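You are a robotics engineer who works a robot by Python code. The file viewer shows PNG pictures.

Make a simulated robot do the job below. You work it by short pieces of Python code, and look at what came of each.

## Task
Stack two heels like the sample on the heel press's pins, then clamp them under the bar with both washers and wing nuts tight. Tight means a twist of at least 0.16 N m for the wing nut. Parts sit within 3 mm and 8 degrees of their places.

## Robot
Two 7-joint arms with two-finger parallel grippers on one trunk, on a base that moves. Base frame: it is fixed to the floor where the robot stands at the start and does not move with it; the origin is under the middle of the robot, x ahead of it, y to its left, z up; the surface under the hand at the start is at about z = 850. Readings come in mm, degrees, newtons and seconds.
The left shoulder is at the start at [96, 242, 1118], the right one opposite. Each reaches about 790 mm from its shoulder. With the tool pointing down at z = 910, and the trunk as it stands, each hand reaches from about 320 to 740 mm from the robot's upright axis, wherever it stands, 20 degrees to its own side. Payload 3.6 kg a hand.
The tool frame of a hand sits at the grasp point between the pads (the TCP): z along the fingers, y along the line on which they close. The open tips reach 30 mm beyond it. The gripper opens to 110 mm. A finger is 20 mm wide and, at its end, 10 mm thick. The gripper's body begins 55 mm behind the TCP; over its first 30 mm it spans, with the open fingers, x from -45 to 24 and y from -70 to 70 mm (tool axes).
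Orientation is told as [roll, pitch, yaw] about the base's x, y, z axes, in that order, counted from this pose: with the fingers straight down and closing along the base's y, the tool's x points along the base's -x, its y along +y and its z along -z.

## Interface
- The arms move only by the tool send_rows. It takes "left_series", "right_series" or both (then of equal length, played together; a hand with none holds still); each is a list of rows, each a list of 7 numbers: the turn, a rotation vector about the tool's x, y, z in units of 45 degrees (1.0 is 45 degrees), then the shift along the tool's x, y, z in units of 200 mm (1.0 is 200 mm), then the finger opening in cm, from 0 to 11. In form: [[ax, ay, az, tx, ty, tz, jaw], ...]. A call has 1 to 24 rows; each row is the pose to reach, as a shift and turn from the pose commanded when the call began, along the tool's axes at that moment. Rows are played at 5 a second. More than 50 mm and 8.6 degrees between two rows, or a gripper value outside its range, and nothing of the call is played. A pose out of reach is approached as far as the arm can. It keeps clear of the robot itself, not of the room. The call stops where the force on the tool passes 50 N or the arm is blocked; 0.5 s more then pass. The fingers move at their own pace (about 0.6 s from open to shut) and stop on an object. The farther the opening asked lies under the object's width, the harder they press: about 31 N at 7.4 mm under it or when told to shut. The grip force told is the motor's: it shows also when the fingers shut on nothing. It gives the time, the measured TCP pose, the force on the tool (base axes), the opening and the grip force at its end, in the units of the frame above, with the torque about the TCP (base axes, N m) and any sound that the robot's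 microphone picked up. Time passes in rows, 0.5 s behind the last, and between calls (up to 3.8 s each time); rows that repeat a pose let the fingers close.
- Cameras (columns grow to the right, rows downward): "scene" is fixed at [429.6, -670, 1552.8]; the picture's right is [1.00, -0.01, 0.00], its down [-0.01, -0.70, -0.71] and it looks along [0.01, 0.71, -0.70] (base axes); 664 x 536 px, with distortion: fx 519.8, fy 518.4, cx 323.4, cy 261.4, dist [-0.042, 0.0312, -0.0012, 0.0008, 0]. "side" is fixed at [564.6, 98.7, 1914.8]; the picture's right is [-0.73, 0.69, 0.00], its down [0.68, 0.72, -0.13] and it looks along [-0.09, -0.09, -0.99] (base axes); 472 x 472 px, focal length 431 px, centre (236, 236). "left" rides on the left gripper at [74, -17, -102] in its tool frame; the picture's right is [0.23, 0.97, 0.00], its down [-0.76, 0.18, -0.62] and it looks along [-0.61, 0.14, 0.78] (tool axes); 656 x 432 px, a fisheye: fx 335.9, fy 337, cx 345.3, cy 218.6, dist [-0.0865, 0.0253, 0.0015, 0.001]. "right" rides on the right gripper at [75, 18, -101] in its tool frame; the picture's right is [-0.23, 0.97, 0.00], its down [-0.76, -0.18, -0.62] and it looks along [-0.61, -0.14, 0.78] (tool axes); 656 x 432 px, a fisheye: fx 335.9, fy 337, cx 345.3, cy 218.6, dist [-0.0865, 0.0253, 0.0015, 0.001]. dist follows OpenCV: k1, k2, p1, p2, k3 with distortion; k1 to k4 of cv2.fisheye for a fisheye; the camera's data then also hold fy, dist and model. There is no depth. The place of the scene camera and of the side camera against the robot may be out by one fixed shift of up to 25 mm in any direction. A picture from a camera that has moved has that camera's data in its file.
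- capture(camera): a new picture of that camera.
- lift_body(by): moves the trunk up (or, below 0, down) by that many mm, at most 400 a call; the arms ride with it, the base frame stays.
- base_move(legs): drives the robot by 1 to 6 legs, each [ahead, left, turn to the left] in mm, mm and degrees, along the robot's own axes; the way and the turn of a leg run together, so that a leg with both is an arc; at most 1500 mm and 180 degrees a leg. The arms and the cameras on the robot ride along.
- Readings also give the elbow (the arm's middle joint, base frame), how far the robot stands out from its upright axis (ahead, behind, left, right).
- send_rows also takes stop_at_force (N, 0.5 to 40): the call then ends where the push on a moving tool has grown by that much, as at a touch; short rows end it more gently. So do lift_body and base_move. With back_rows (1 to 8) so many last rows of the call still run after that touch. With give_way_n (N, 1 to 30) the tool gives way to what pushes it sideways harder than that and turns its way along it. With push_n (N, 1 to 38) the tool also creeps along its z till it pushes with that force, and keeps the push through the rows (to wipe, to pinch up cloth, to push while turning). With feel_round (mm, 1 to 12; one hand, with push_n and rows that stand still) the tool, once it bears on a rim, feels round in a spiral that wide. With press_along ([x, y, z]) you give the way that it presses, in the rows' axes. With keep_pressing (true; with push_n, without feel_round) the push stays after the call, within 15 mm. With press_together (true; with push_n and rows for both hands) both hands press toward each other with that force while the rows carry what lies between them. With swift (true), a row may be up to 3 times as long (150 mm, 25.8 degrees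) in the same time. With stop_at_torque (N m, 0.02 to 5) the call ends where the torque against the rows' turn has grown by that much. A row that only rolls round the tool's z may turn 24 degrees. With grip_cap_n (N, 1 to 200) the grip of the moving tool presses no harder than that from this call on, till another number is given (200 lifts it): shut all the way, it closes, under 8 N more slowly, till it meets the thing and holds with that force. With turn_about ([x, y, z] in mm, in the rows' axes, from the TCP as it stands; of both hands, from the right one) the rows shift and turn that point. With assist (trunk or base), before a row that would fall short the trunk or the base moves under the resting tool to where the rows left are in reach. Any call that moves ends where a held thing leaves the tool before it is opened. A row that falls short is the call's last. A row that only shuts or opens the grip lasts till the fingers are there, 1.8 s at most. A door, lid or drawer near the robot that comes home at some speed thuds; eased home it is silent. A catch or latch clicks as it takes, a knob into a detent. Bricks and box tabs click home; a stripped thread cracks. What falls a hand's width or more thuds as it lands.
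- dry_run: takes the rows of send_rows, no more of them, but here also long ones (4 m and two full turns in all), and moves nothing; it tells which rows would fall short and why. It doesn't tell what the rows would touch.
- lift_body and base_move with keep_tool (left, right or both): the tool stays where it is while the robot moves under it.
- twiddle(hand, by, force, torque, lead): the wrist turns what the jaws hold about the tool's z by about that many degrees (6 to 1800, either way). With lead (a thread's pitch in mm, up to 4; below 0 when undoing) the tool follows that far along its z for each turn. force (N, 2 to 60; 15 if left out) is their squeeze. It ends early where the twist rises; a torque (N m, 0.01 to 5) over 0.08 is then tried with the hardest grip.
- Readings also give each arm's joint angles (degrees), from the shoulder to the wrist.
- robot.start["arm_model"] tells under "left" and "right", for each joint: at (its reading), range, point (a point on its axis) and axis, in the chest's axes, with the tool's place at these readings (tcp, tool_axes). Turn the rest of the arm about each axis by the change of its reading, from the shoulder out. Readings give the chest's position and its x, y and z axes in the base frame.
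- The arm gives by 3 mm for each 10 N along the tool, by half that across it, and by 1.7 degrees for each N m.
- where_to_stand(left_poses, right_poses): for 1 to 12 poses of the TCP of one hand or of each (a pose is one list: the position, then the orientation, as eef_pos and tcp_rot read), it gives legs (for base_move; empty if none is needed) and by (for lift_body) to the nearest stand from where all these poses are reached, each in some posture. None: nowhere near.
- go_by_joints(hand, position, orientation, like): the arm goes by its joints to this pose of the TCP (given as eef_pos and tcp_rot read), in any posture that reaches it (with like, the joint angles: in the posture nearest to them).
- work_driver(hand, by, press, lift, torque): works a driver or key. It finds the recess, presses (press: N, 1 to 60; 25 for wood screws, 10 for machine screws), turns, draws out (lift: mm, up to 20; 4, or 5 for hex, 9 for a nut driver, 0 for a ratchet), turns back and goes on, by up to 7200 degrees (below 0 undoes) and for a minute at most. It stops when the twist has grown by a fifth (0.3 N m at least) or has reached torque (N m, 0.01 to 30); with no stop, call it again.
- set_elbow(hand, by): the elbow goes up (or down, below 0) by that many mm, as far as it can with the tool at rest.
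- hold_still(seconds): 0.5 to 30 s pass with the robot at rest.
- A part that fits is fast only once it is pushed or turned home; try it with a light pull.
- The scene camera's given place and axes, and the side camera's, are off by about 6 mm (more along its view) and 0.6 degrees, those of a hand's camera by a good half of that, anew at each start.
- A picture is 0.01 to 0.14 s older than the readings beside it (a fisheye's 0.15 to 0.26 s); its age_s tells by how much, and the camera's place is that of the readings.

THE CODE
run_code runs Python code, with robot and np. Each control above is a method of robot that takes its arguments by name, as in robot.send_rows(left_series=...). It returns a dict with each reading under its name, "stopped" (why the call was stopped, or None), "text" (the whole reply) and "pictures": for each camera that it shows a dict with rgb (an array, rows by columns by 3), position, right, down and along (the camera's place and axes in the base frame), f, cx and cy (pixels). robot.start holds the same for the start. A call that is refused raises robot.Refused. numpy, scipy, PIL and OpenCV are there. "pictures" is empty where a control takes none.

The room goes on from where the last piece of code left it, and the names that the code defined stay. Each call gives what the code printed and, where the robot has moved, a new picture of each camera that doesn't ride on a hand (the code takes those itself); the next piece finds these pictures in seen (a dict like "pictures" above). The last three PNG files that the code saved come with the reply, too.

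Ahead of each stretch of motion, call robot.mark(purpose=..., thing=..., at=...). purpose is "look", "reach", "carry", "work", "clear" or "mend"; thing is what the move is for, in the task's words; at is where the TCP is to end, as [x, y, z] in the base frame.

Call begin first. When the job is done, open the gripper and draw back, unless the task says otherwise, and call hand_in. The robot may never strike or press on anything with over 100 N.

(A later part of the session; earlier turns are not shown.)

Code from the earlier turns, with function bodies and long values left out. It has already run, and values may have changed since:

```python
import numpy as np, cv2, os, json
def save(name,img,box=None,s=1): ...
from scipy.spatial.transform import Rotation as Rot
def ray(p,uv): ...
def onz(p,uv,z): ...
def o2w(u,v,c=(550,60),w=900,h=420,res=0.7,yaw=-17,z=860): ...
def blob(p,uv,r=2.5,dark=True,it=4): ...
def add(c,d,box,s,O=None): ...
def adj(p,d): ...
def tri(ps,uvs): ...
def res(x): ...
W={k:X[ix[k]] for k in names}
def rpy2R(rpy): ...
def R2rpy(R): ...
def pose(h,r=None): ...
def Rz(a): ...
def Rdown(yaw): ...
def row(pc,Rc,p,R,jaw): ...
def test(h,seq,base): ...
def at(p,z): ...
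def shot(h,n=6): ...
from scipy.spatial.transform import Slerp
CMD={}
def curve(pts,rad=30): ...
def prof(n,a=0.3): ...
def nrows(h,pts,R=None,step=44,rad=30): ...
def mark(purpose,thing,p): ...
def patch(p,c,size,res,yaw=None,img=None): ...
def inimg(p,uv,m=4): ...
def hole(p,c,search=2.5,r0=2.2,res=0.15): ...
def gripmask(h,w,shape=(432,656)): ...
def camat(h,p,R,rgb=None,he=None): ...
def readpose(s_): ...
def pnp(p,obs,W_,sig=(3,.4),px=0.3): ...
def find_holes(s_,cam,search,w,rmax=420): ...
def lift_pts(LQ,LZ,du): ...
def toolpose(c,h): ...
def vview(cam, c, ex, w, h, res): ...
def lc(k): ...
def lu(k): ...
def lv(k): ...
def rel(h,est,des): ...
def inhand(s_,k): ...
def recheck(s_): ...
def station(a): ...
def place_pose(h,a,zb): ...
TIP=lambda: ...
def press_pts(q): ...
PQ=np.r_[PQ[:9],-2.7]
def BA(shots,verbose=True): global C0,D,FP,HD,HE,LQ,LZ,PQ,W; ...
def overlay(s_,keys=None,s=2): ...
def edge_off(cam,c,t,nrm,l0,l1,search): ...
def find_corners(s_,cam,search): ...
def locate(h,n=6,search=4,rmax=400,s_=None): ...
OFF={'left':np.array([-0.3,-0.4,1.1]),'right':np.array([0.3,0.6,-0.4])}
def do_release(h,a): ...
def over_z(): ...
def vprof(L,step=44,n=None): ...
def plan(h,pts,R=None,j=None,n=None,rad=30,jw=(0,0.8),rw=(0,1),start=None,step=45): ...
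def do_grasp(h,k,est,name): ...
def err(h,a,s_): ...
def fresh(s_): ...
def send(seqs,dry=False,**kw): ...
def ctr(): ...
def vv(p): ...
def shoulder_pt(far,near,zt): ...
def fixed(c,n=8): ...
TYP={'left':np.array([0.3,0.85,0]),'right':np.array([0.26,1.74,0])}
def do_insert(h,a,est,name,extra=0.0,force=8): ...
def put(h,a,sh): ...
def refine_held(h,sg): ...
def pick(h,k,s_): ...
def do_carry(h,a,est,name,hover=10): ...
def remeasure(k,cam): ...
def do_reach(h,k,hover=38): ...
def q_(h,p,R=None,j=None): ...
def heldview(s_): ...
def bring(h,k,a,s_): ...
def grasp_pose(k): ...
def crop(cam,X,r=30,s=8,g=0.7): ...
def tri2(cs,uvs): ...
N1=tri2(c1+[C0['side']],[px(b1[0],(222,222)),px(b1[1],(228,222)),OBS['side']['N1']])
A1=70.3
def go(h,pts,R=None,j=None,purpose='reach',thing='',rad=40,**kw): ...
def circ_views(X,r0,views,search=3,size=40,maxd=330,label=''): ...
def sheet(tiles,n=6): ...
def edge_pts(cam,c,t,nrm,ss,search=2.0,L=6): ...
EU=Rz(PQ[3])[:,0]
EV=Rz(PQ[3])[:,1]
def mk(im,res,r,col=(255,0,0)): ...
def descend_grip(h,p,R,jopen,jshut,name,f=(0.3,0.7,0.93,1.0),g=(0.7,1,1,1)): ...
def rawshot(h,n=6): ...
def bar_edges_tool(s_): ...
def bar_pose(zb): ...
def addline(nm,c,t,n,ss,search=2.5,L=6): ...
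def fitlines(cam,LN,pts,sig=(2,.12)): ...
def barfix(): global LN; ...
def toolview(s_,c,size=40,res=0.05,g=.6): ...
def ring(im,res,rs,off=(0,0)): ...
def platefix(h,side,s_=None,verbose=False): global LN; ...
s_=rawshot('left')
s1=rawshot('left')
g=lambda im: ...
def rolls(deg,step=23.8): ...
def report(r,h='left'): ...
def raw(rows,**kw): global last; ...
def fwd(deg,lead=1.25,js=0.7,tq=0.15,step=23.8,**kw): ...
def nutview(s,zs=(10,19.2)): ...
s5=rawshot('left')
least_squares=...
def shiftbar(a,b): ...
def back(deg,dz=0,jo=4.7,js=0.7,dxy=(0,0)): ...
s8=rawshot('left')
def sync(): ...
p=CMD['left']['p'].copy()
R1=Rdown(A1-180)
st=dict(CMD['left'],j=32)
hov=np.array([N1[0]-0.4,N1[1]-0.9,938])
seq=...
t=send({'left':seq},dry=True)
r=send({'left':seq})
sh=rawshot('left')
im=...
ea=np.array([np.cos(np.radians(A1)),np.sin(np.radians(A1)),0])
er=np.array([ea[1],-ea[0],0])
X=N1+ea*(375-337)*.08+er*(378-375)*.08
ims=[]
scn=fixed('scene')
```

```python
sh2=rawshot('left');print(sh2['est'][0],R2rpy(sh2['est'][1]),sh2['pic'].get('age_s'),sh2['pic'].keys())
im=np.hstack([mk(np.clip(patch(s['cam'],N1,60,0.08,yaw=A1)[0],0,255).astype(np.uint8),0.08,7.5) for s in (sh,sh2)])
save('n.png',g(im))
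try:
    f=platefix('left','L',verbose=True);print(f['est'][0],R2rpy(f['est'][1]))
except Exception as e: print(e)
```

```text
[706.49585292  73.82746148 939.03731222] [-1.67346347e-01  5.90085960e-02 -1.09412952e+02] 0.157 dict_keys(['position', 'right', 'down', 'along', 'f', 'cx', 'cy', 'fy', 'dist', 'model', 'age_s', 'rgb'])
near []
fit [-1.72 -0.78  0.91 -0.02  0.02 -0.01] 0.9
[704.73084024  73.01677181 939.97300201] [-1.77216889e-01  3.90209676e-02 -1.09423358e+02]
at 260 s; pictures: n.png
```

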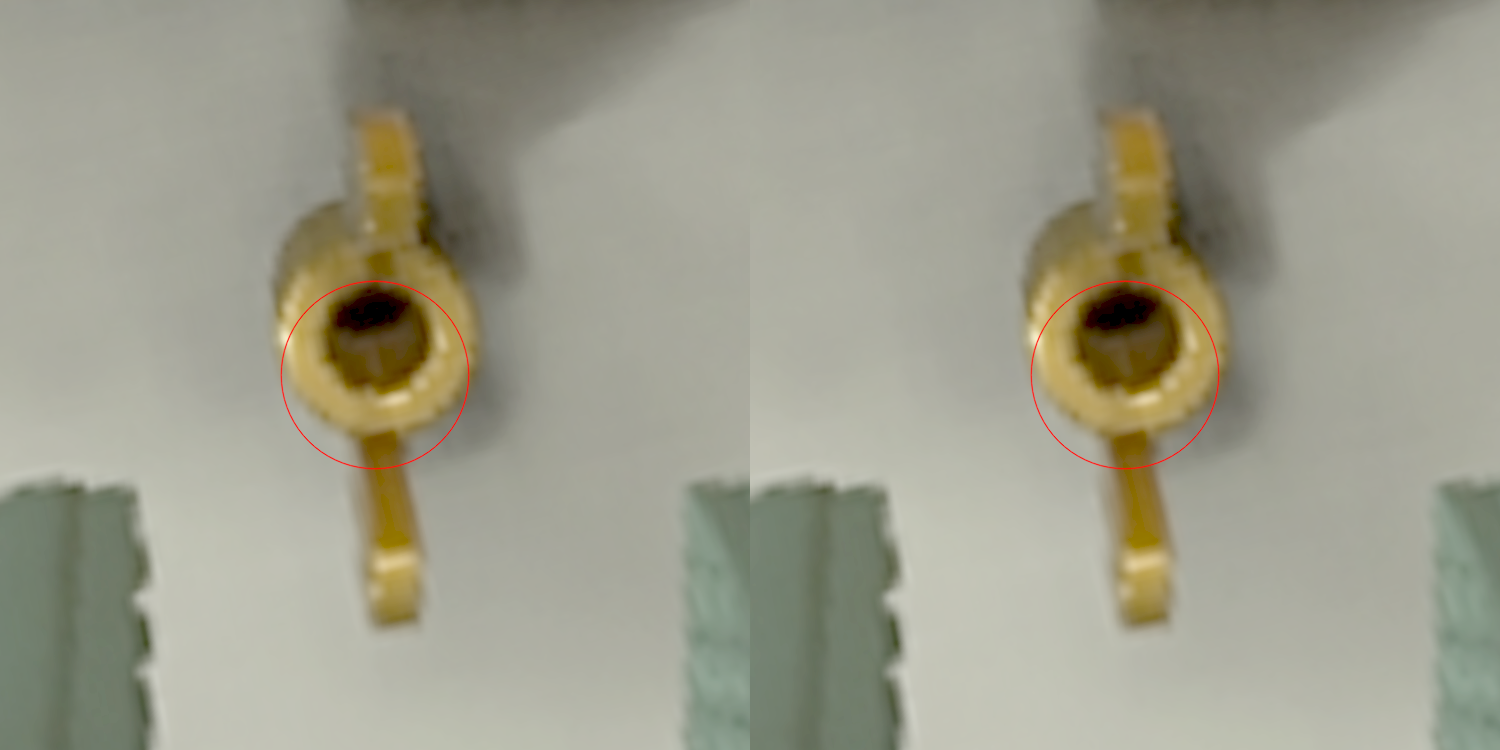

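```python
r=descend_grip('left',np.array([709.7,74.8,890.6]),R1,28,4,'wing nut')
sg=rawshot('left')
save('tv.png',np.hstack([nutview(s,(10,19.2)) for s in (s_,sg)]))
```

```text
t 261.5 stopped: None [("left joints allow a turn about the tool's z of", [160.0, -210.0])]
  left [709.6, 76.6, 890.7] [-0.4, 0.0, -110.0] cmd [709.7  74.8 890.6] F [0.2, 0.3, 1.8] w 15.1 g 30.8
at 262 s; pictures: scene, side, tv.png
```

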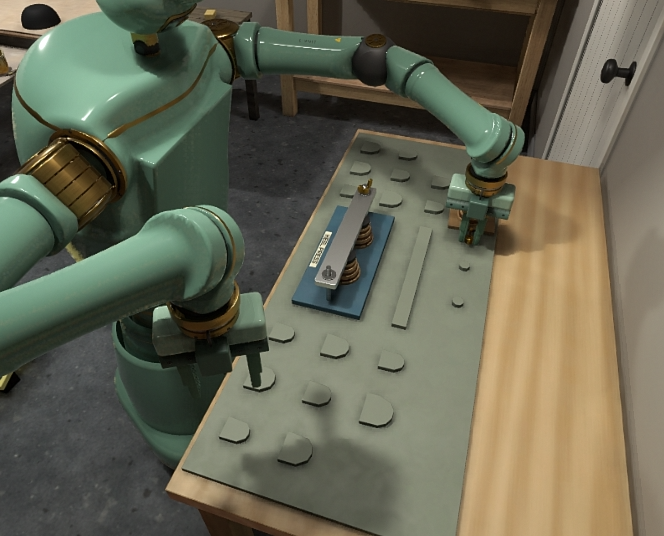

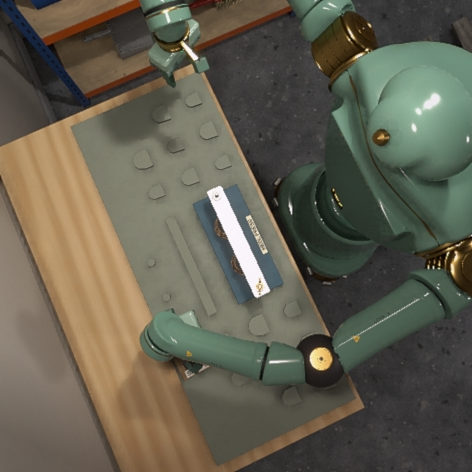

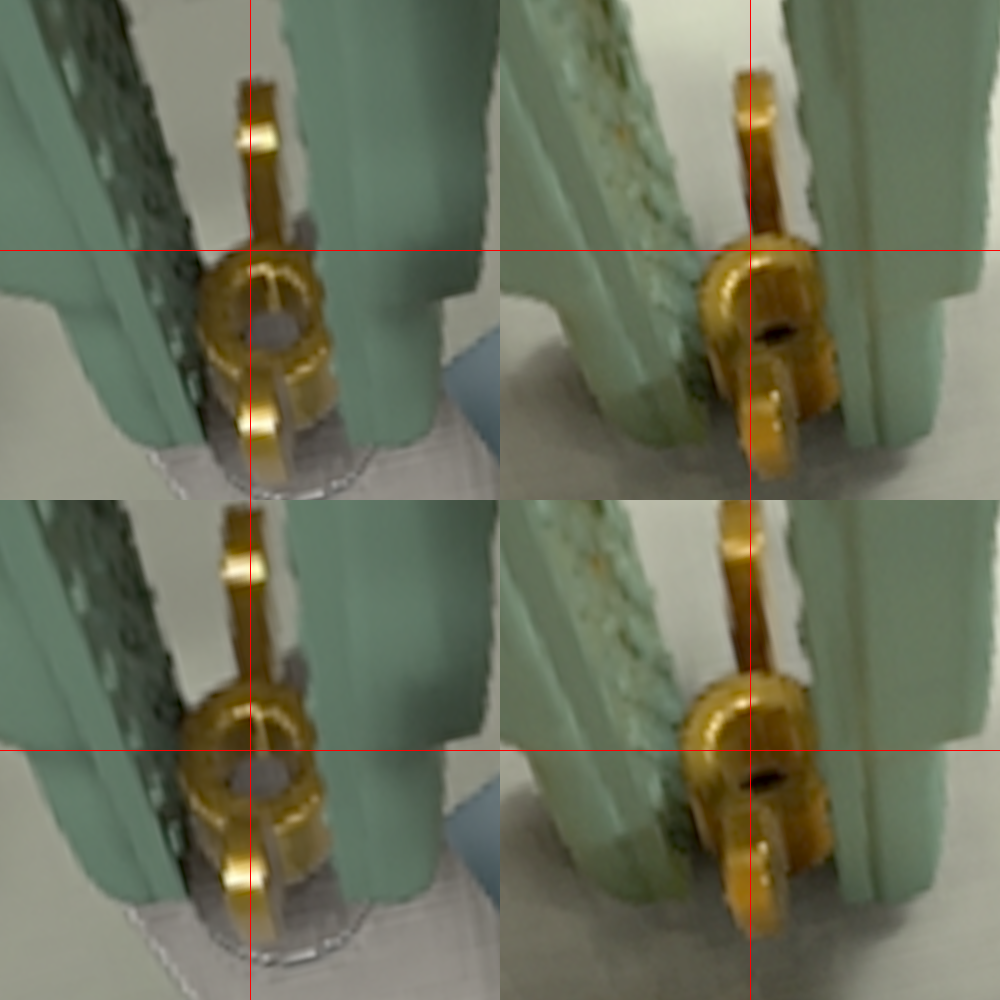

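```python
NH=np.array([-1.6,-0.3,30.8])
R2=Rdown(25)
tgt=at(W['PRt'],951.3+12)-R2@NH-TYP['left'];print(tgt)
p=CMD['left']['p'].copy()
seq=plan('left',[at(p,965),at(p*0.45+tgt*0.55,1012),at(tgt,1008),tgt],R2,4,rad=35,rw=(0.12,0.92))
t=send({'left':seq},dry=True);print(len(seq),t)
for q in seq: print(q['p'].round(1),R2rpy(q['R']).round(1)[2])
```

```text
[432.24801743 -82.30517622 994.1       ]
Traceback (most recent call last):
  File "code95", line 6, in <module>
    t=send({'left':seq},dry=True);print(len(seq),t)
  File "code32", line 4, in send
    r=_send(seqs,dry=dry,**kw)
  File "code11", line 45, in send
    if dry: return robot.dry_run(**args)['text']
                   ~~~~~~~~~~~~~^^^^^^^^
Refused: the rows must be a list of 1 to 24 entries
at 262 s; pictures: none, as the robot has not moved
```

```python
def plan2(h,pts,R,j,n,rad=35,r0=2,r1=1):
    c=CMD[h];out,s=curve([c['p']]+list(pts),rad)
    x=np.arange(1,n+1)/n;f=x*x*(3-2*x);f=0.25*x+0.75*f
    w=np.zeros(n);w[r0:n-r1]=1;w[r0]=w[n-r1-1]=.5;fr=np.cumsum(w)/w.sum()
    sl_=Slerp([0,1],Rot.from_matrix([c['R'],R]))
    return [dict(p=np.array([np.interp(a*s[-1],s,out[:,i]) for i in range(3)]),R=sl_(min(b,1)).as_matrix(),j=j) for a,b in zip(f,fr)]
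seq=plan2('left',[at(p,970),at(p*0.5+tgt*0.5,1012),at(tgt,1008),tgt],R2,4,22,r0=3,r1=2)
t=send({'left':seq},dry=True);print(len(seq),t)
for q in seq: print(q['p'].round(1),R2rpy(q['R']).round(1)[2])
```

```text
22 every row is in reach
[709.7  74.8 897. ] -109.7
[709.7  74.8 906.7] -109.7
[709.7  74.8 919.5] -109.7
[709.7  74.8 935.1] -105.5
[707.3  73.5 952.7] -97.1
[697.8  68.  969. ] -88.7
[681.1  58.6 978.6] -80.2
[661.7  47.6 984.5] -71.8
[641.5  36.2 990.6] -63.4
[620.8  24.4 996.9] -55.0
[ 599.7   12.5 1003.3] -46.6
[5.7840e+02 5.0000e-01 1.0083e+03] -38.1
[ 557.1  -11.6 1010.9] -29.7
[ 536.2  -23.5 1011. ] -21.3
[ 516.2  -34.8 1010.4] -12.9
[ 497.4  -45.4 1009.9] -4.5
[ 480.   -55.2 1009.4] 4.0
[ 464.5  -64.1 1008.9] 12.4
[ 451.   -71.7 1008. ] 20.8
[ 440.1  -77.9 1005.5] 25.0
[ 433.1  -81.8 1000.3] 25.0
[432.2 -82.3 994.1] 25.0
at 262 s; pictures: scene, side
```

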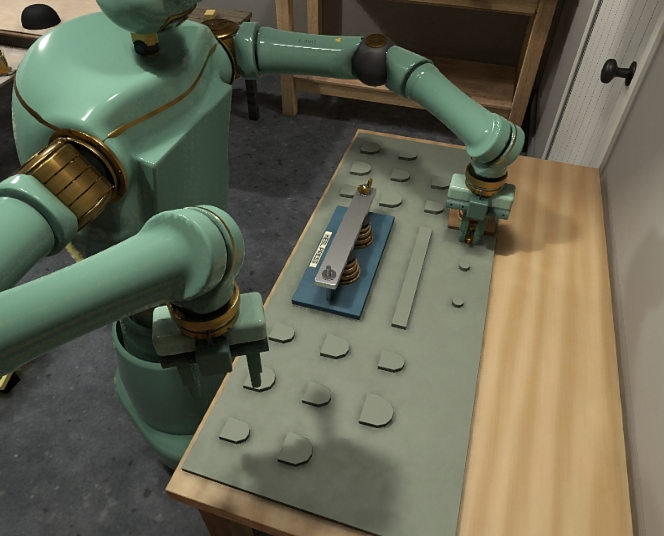

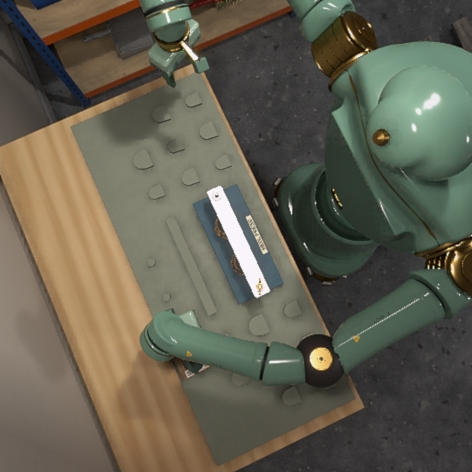

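```python
seq=seq[:-1]+[q_('left',tgt+[0,0,1.2],R2,4),q_('left',tgt,R2,4)]
mark('carry','wing nut',tgt)
r=send({'left':seq});print(r['left_joint angles'],r['left_elbow'])
f=platefix('left','R',verbose=True);e=f['est'];print(e[0],R2rpy(e[1]))
print('nut bottom',e[0]+e[1]@NH,'post',W['PRt'])
sr=rawshot('left');print(sr['est'][0])
save('l.png',g(np.clip(sr['pic']['rgb'],0,255)),s=2)
zt=e[0][2]
save('tv.png',np.hstack([nutview(sr,(10,20.4)),nutview(sr,(zt-951.3,zt-936))]))
print('post in tool',e[1].T@(W['PRt']-e[0]))
```

```text
t 266.8 stopped: None [("left joints allow a turn about the tool's z of", [360.0, -30.0])]
  left [431.9, -81.5, 994.6] [0.0, 0.0, 24.7] cmd [432.2 -82.3 994.1] F [-0.3, 0.7, -1.1] w 15.1 g 31.0
[132.8, -11.5, -111.2, 79.6, 151.0, -85.5, 147.6] [448.4, 198.0, 1259.3]
far [(-110, 0.47), (-125, 0.45)]
near [(-65, -1.12), (-80, -1.06), (-95, -0.96), (-110, -0.94), (-125, -0.94)]
fit [ 0.7  -0.23 -2.62 -0.01  0.   -0.04] 1.3
[432.91405839 -81.53079829 990.90546405] [ 0.07339996  0.04224268 24.69409723]
nut bottom [434.45595616 -81.1085643  960.10393374] post [434.24253851 -80.98822173 951.31184454]
[432.18887883 -81.24641313 993.5383558 ]
post in tool [-1.46285728 -0.11276596 39.59243977]
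at 267 s; pictures: scene, side, l.png, tv.png
```

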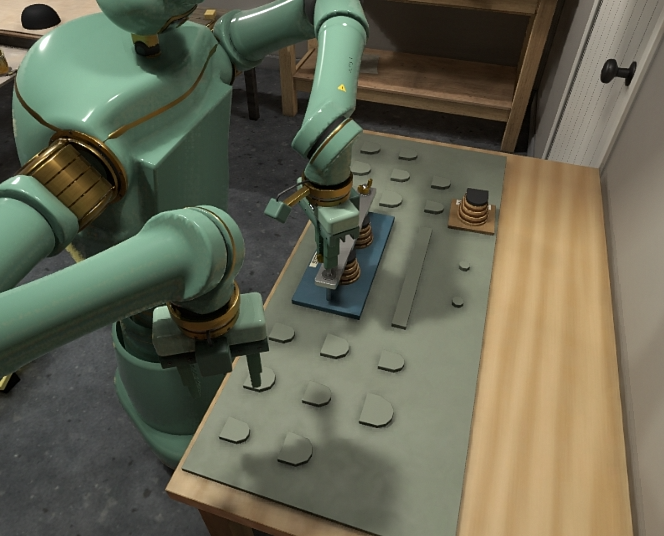

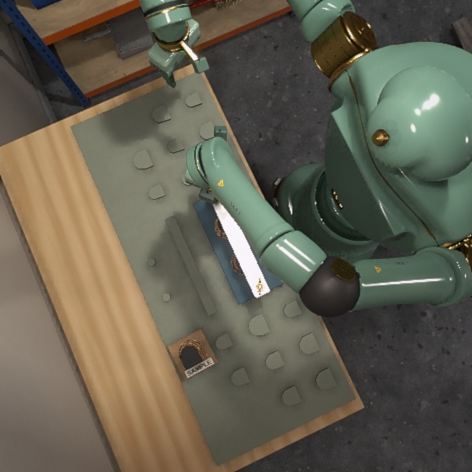

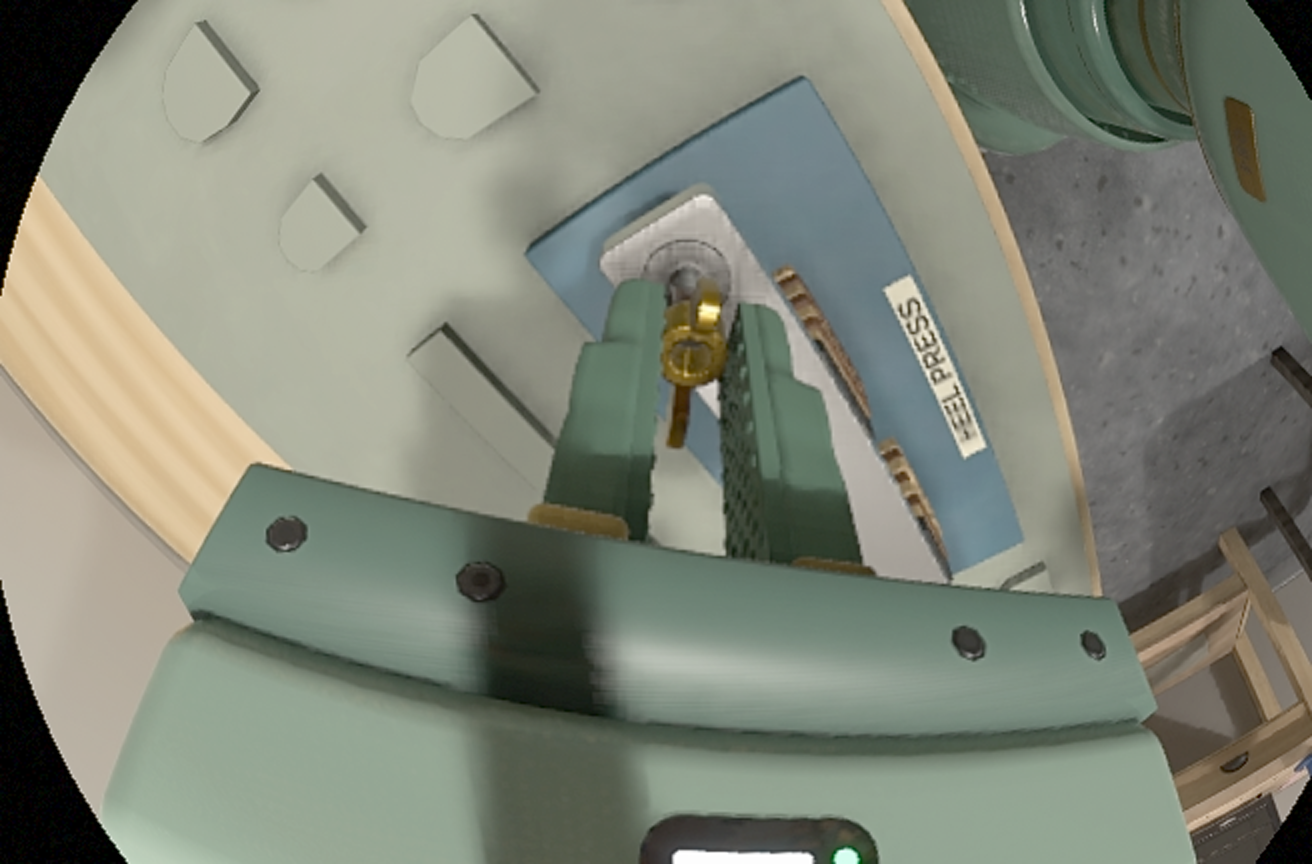

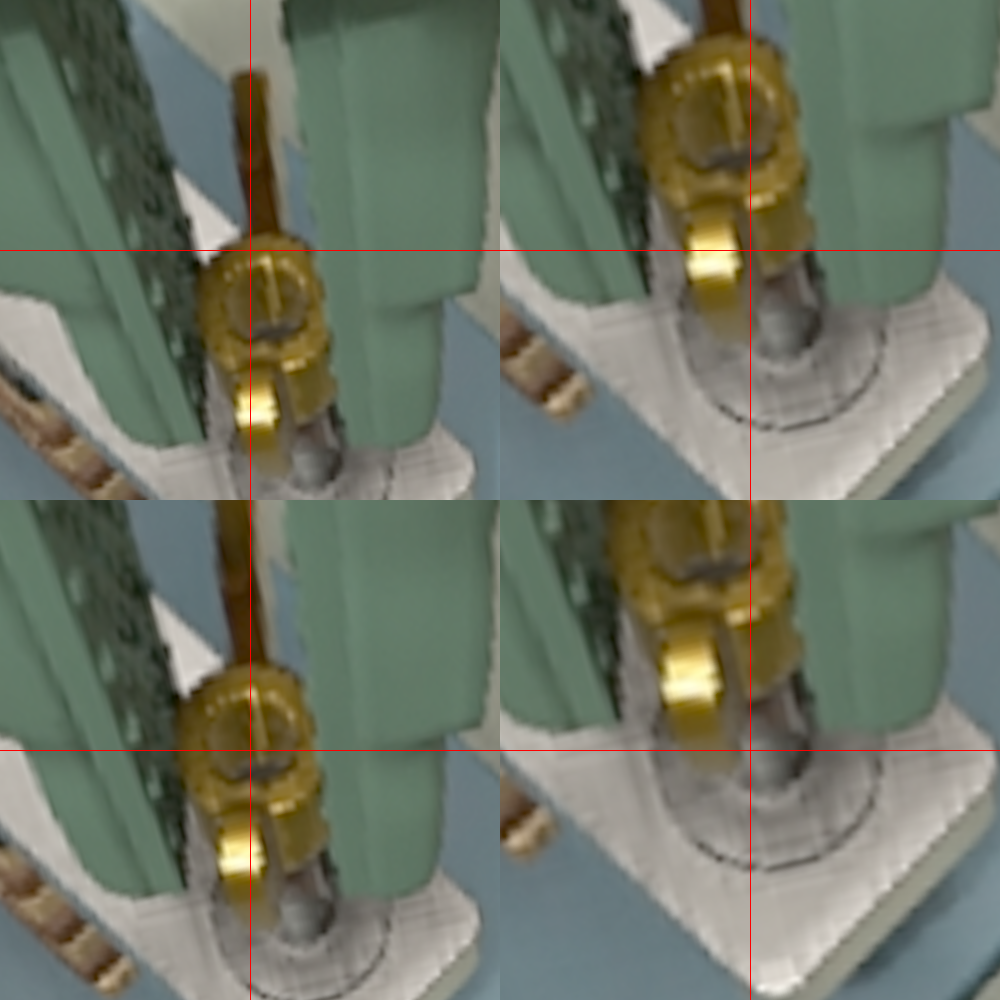

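```python
cam=sr['cam'];print('cam u,v',(cam['position']-ctr())@EU,(cam['position']-ctr())@EV)
e=edge_pts(cam,ctr()-133.9*EV,EU,EV,[-55,-45,-35,-25,-15,0,15,25,35,45,51],3,4);print([(int(s0),round(float(o),2)) for s0,o,u in e])
res=0.1
def pp(cam,c,size,res): return g(np.clip(patch(cam,c,size,res,yaw=PQ[3])[0],0,255)).copy()
im1=pp(cam,ctr()-133.9*EV+56.7*EU,30,0.05);im2=pp(cam,ctr()-133.9*EV-61.3*EU,30,0.05)
for im in (im1,im2):
    cv2.line(im,(300,0),(300,600),(255,0,0),1);cv2.line(im,(0,300),(600,300),(255,0,0),1)
im3=ring(pp(cam,at(W['PRt'],936),30,0.05),0.05,[4,11])
save('p.png',np.hstack([im1,im2,im3]))
```

```text
cam u,v -45.63794394595587 -178.6453998744012
[(-55, -3.11), (-45, -3.05), (-35, -3.05), (-25, -3.01), (-15, -3.04), (0, -3.05), (15, -3.04), (25, -3.03), (35, -3.05), (45, -3.06), (51, -2.88)]
at 267 s; pictures: p.png
```

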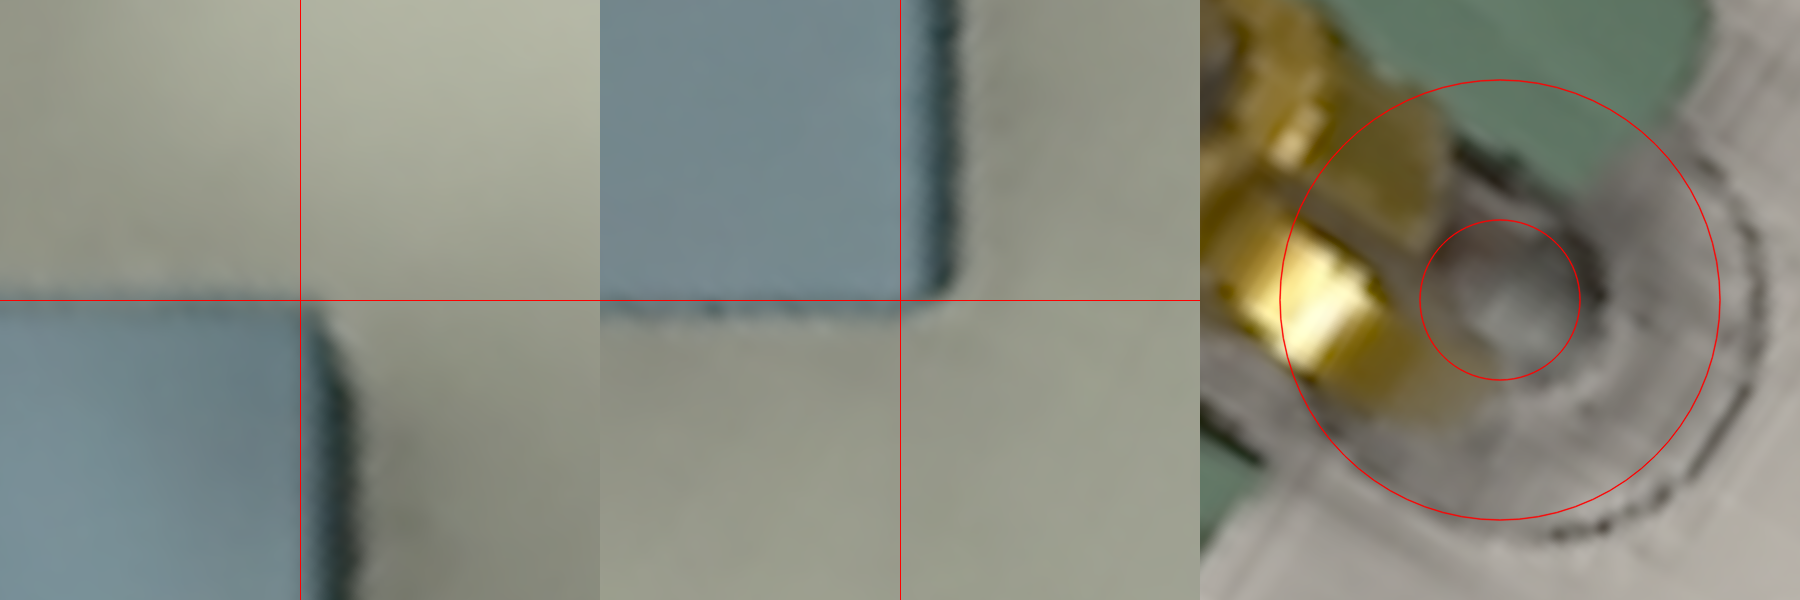

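```python
p0=CMD['left']['p'].copy();d=np.array([0.45,-1.1,0])
seq=[q_('left',p0+d*a-[0,0,z]) for a,z in ((.6,3),(1,7),(1,11),(1,14),(1,17),(1,19.5),(1,21.5),(1,23),(1,24.5),(1,26))]
mark('carry','wing nut',at(p0+d,971.5))
r=send({'left':seq},stop_at_force=3.5)
CMD['left']['p'][:2]=(p0+d)[:2]
sr1=rawshot('left')
save('tv.png',np.hstack([nutview(s,(10,20.4)) for s in (s1,sr,sr1)]))
```

```text
t 268.4 stopped: stopped in row 5 (left hand): the force on the tool changed by as much as was asked; the commanded pose now lies on the row's line, as far along as the tool got [("left joints allow a turn about the tool's z of", [360.0, -30.0]), ('stopped in row 5 (left hand)', "the force on the tool changed by as much as was asked; the commanded pose now lies on the row's line, as far along as the tool got")]
  left [433.9, -82.0, 982.3] [0.0, 0.0, 24.7] cmd [433.9 -82.  982.3] F [0.7, -0.1, 0.7] w 15.1 g 31.0
at 268 s; pictures: scene, side, tv.png
```

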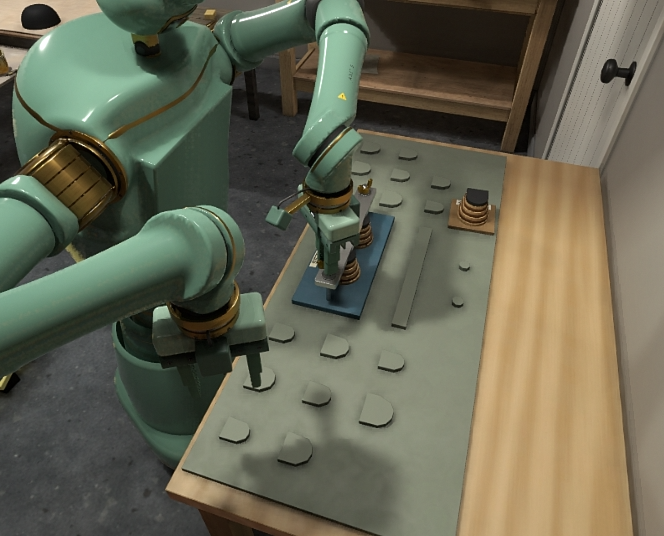

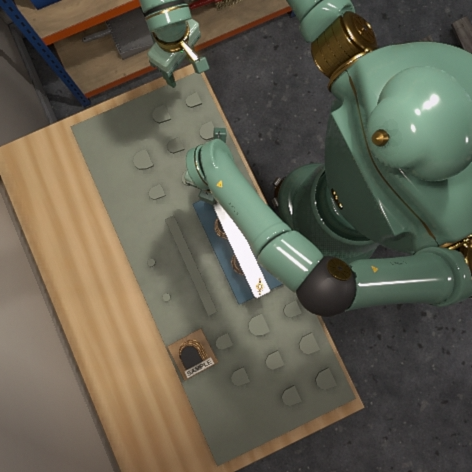

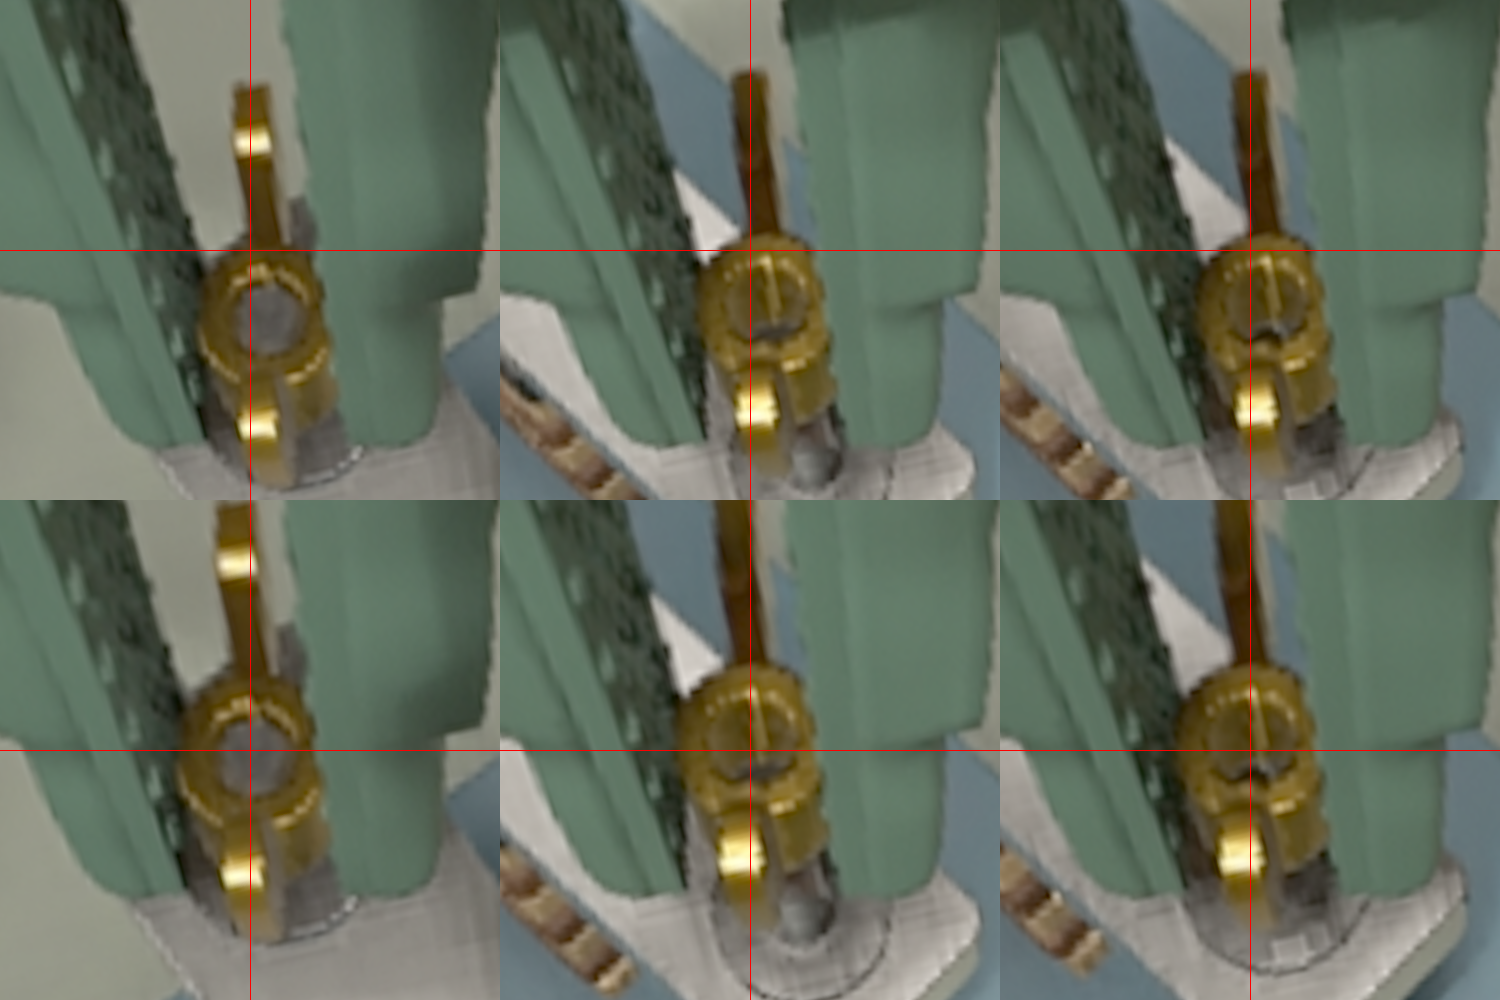

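```python
cam=sr1['cam'];e0=sr1['est'];print(e0[0],R2rpy(e0[1]),'nut',e0[0]+e0[1]@NH)
e=edge_pts(cam,ctr()-133.9*EV,EU,EV,[-55,-45,-35,-25,-15,0,15,25,35,45,51],3,4);print([(int(s0),round(float(o),2)) for s0,o,u in e])
f=platefix('left','R',verbose=True)
im1=ring(pp(sr['cam'],at(W['PRt'],934),36,0.05),0.05,[4,11.3],(1.0,0.1))
im3=ring(pp(cam,at(W['PRt'],934),36,0.05),0.05,[4,11.3],(1.0,0.1))
save('p.png',np.hstack([im1,im3]))
```

```text
[433.86538036 -81.95967086 982.12736023] [ 0.03263042 -0.03484467 24.73350463] nut [435.45379527 -81.53894397 951.32817311]
[(-55, -1.99), (-45, -2.09), (-35, -2.08), (-25, -2.0), (-15, -2.0), (0, -2.04), (15, -1.94), (25, -1.89), (35, -1.91), (45, -1.87), (51, -1.87)]
far [(-110, 0.55), (-125, 0.46)]
near [(-65, -0.9), (-80, -0.94), (-95, -0.84), (-110, -0.83), (-125, -0.88)]
fit [ 0.61 -0.2  -2.37 -0.01  0.   -0.01] 1.2
at 268 s; pictures: p.png
```

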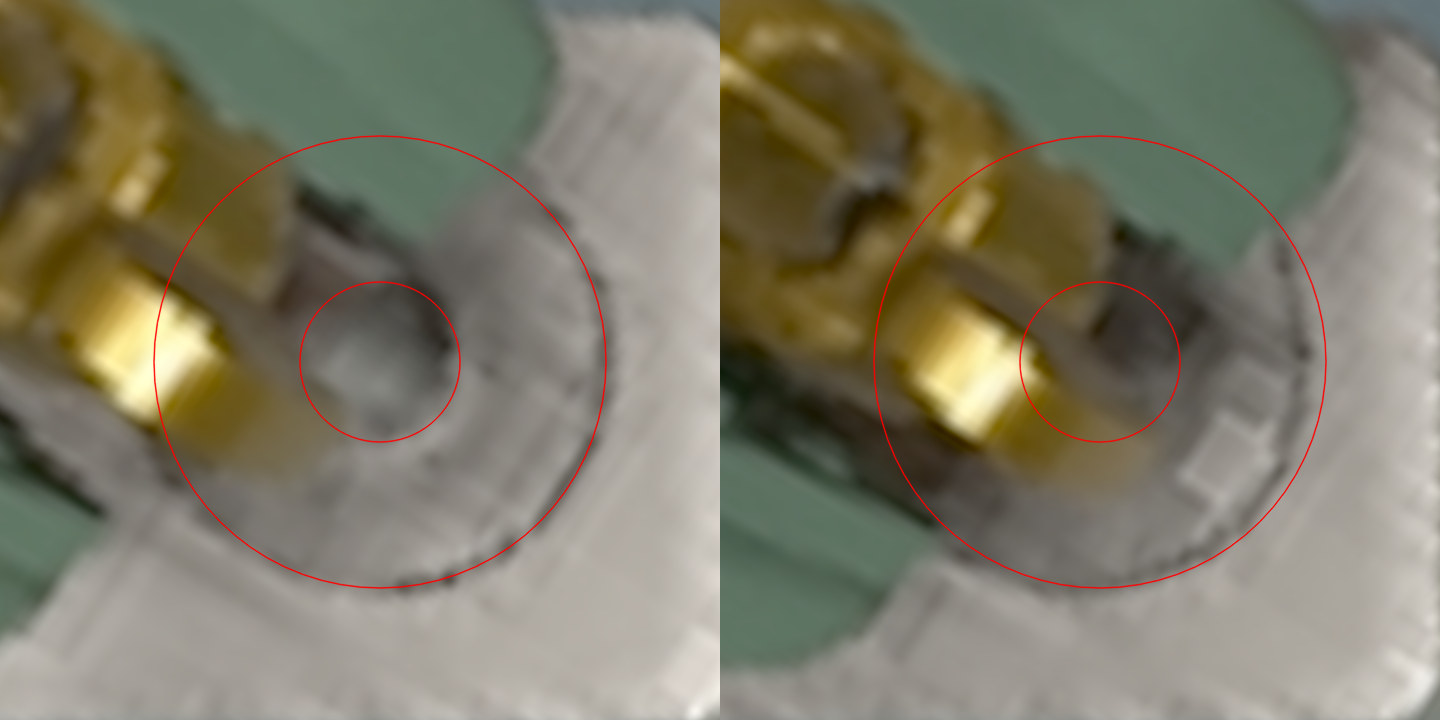

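```python
CMD['left']['p']=np.array([432.7,-83.4,982.0])
p0=CMD['left']['p'].copy();d=np.array([-1.7,0.8,0])
seq=[q_('left',p0+d*a) for a in (.25,.5,.75,1,1,1,1,1,1,1)]
mark('carry','wing nut',[432.6,-81.3,971.5])
r=send({'left':seq},push_n=3)
sr2=rawshot('left');e0=sr2['est'];print(e0[0],R2rpy(e0[1]),'nut',e0[0]+e0[1]@NH)
save('tv.png',np.hstack([nutview(s,(10,20.4)) for s in (s1,sr1,sr2)]))
```

```text
t 270.5 stopped: None [('left_mean force', [0.93, -0.41, 2.66]), ('right_mean force', [0.19, 0.04, -0.19]), ("left joints allow a turn about the tool's z of", [360.0, -30.0])]
  left [431.8, -82.9, 981.7] [0.0, 0.0, 24.7] cmd [431.  -82.6 982. ] F [-0.2, 1.0, 2.2] w 15.1 g 30.7
[432.14065808 -82.98992183 981.79463602] [ 0.09906465 -0.04621861 24.75604485] nut [433.71950474 -82.53357891 950.99546405]
at 271 s; pictures: scene, side, tv.png
```

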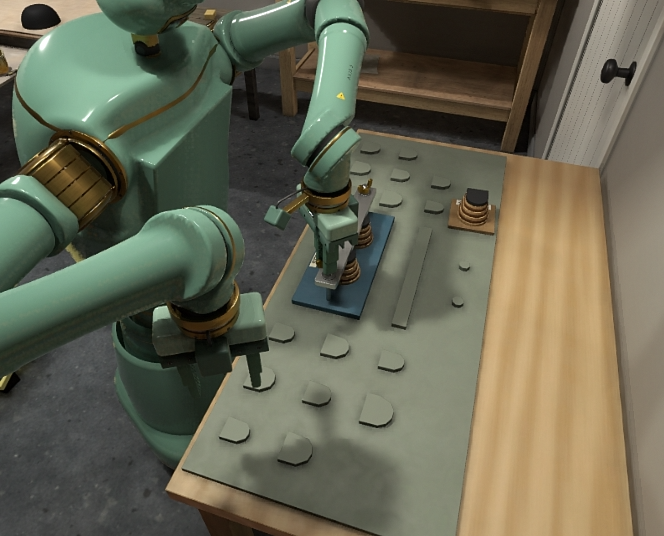

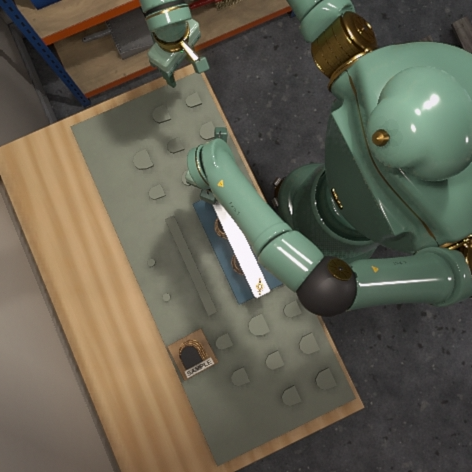

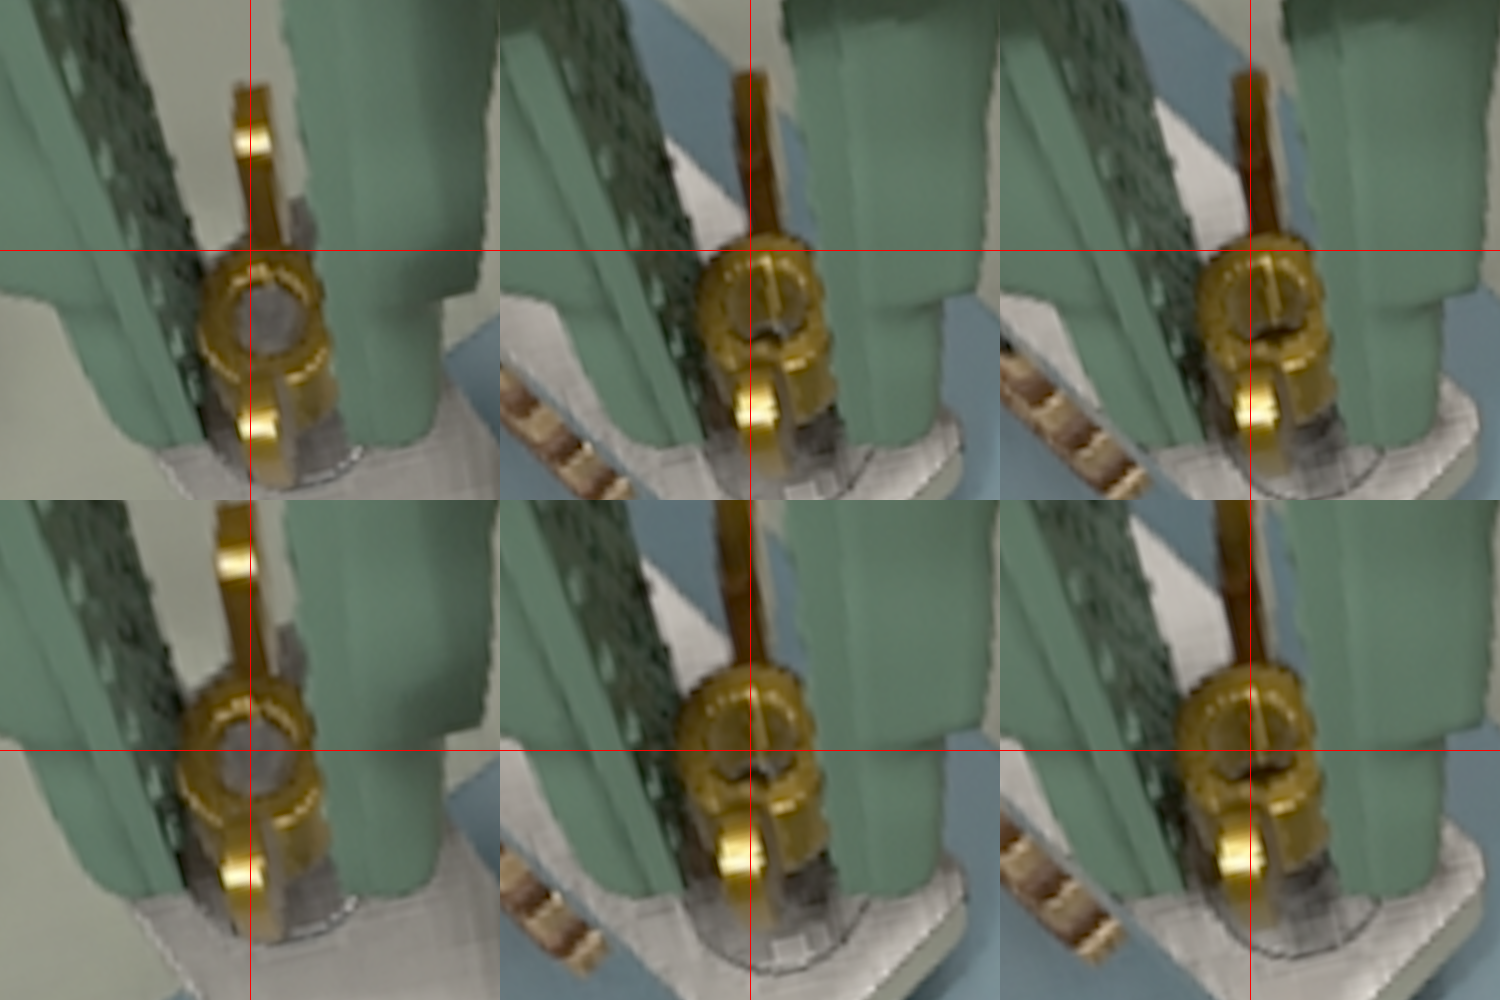

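```python
def rimfit(s,z,c0,r0=11.2,angs=np.r_[35:150:5]):
    res=.05;im=toolview(s,[0,0,z],40,res);G=cv2.GaussianBlur(im.astype(np.float32).mean(2),(0,0),2);n=G.shape[0];pts=[]
    for a in np.radians(angs):
        rr=np.arange(r0-1.5,r0+1.5,.02);px=(n-1)/2+(c0[0]+rr*np.cos(a))/res;py=(n-1)/2+(c0[1]+rr*np.sin(a))/res
        v=cv2.remap(G,px[None].astype(np.float32),py[None].astype(np.float32),1)[0];v=v-np.linspace(v[0],v[-1],len(v))
        k=v.argmin();pts.append([c0[0]+rr[k]*np.cos(a),c0[1]+rr[k]*np.sin(a)])
    pts=np.array(pts);o=least_squares(lambda q:np.hypot(pts[:,0]-q[0],pts[:,1]-q[1])-r0,c0,loss='soft_l1',f_scale=.1).x
    im=ring(im,res,[r0],o)
    for p_ in pts: cv2.circle(im,(int((n-1)/2+p_[0]/res),int((n-1)/2+p_[1]/res)),2,(0,255,0),-1)
    return o,im
o1,i1=rimfit(sr1,sr1['est'][0][2]-934.5,(0,0));o2,i2=rimfit(sr2,sr2['est'][0][2]-934.5,(1.0,-1.5))
print('washer (right,down)',o1,o2)
i3=ring(toolview(sr2,[0,0,20.4],40,.05),.05,[4.2,7.5],(0,-1.5))
save('p.png',np.hstack([i1,i2,i3]),s=.8)
e=edge_pts(sr2['cam'],ctr()-133.9*EV,EU,EV,[-55,-35,-15,15,35,51],3,4);print([(int(s0),round(float(o),2)) for s0,o,u in e])
f=platefix('left','R',verbose=True)
```

```text
washer (right,down) [-0.82694303 -0.45836818] [ 1.6643054  -2.17192187]
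[(-55, -1.97), (-35, -1.77), (-15, -1.66), (15, -1.84), (35, -1.53), (51, -1.57)]
far [(-110, 1.74), (-125, 1.78)]
near [(-65, 0.42), (-80, 0.43), (-95, 0.5), (-110, 0.57), (-125, 0.69)]
fit [-0.66  0.21 -2.09 -0.    0.02 -0.05] 1.0
at 271 s; pictures: p.png
```

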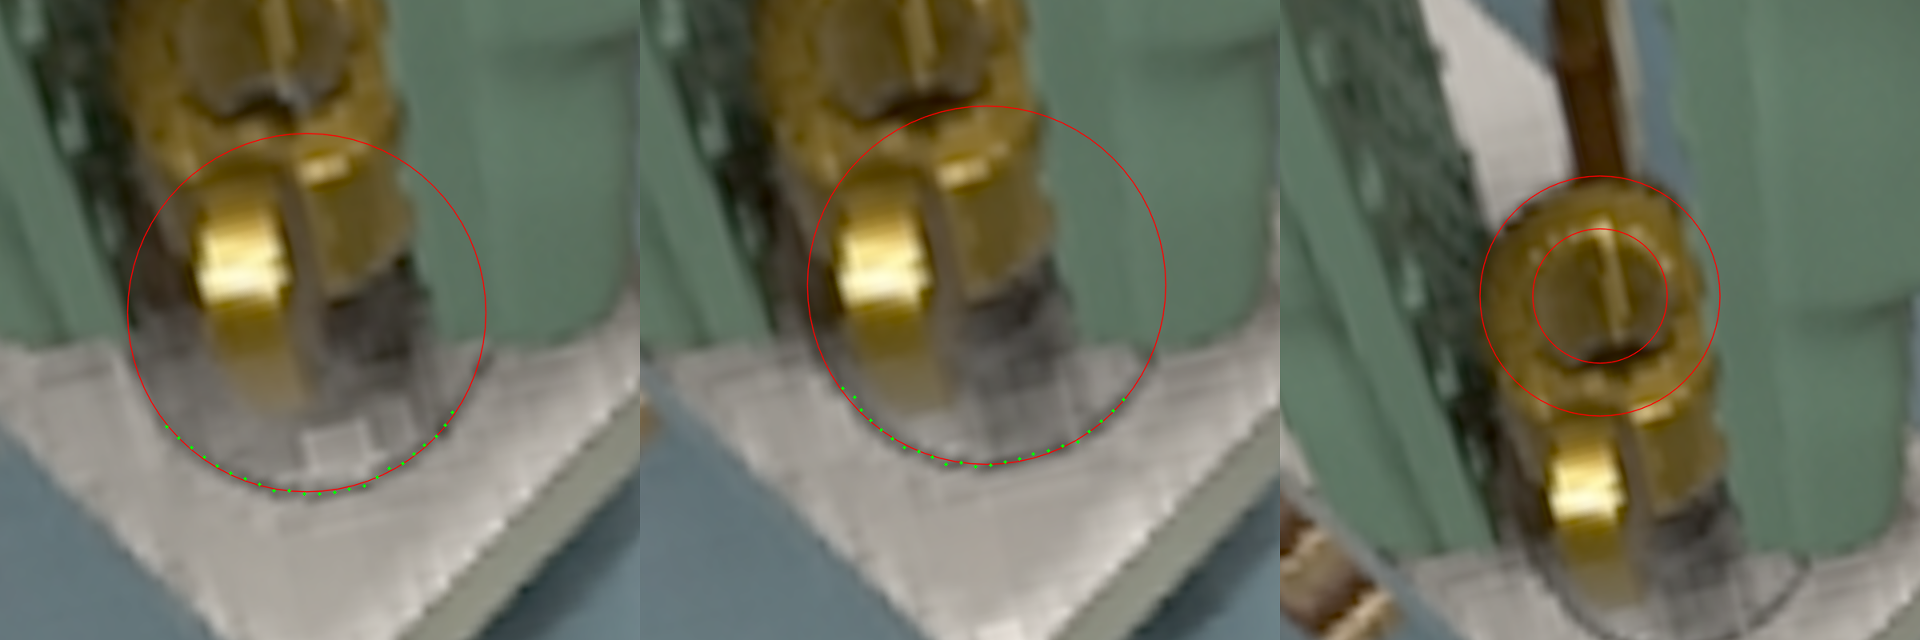

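```python
p0=CMD['left']['p'].copy();d=CMD['left']['R']@np.array([-0.8,-1.66,0])*1.25;print(d)
seq=[q_('left',p0+d*a) for a in (.2,.35,.48,.6,.7,.8,.9,1,1,1,1,1,1)]
mark('mend','wing nut',[432.6,-81.3,971.5])
r=send({'left':seq},push_n=3)
sr3=rawshot('left');e0=sr3['est'];print(e0[0],R2rpy(e0[1]),'nut',e0[0]+e0[1]@NH)
o3,i3=rimfit(sr3,e0[0][2]-934.5,(0,-1.5));print(o3)
save('tv.png',np.hstack([nutview(s,(10,20.4)) for s in (s1,sr2,sr3)]))
save('p.png',i3)
```

```text
[ 1.78324068 -1.4579704   0.        ]
t 273.5 stopped: None [('left_mean force', [0.24, 0.38, 2.72]), ('right_mean force', [0.09, 0.17, -0.08]), ("left joints allow a turn about the tool's z of", [360.0, -30.0])]
  left [433.3, -83.3, 980.9] [0.0, 0.0, 24.7] cmd [432.8 -84.1 982. ] F [-0.9, 0.4, 4.2] w 15.1 g 30.7
[434.00351329 -83.42299779 981.23709675] [ 0.08733249 -0.03727429 24.71740121] nut [435.580937   -82.97545931 950.43772267]
[-0.27519154 -1.07879214]
at 273 s; pictures: scene, side, tv.png, p.png
```

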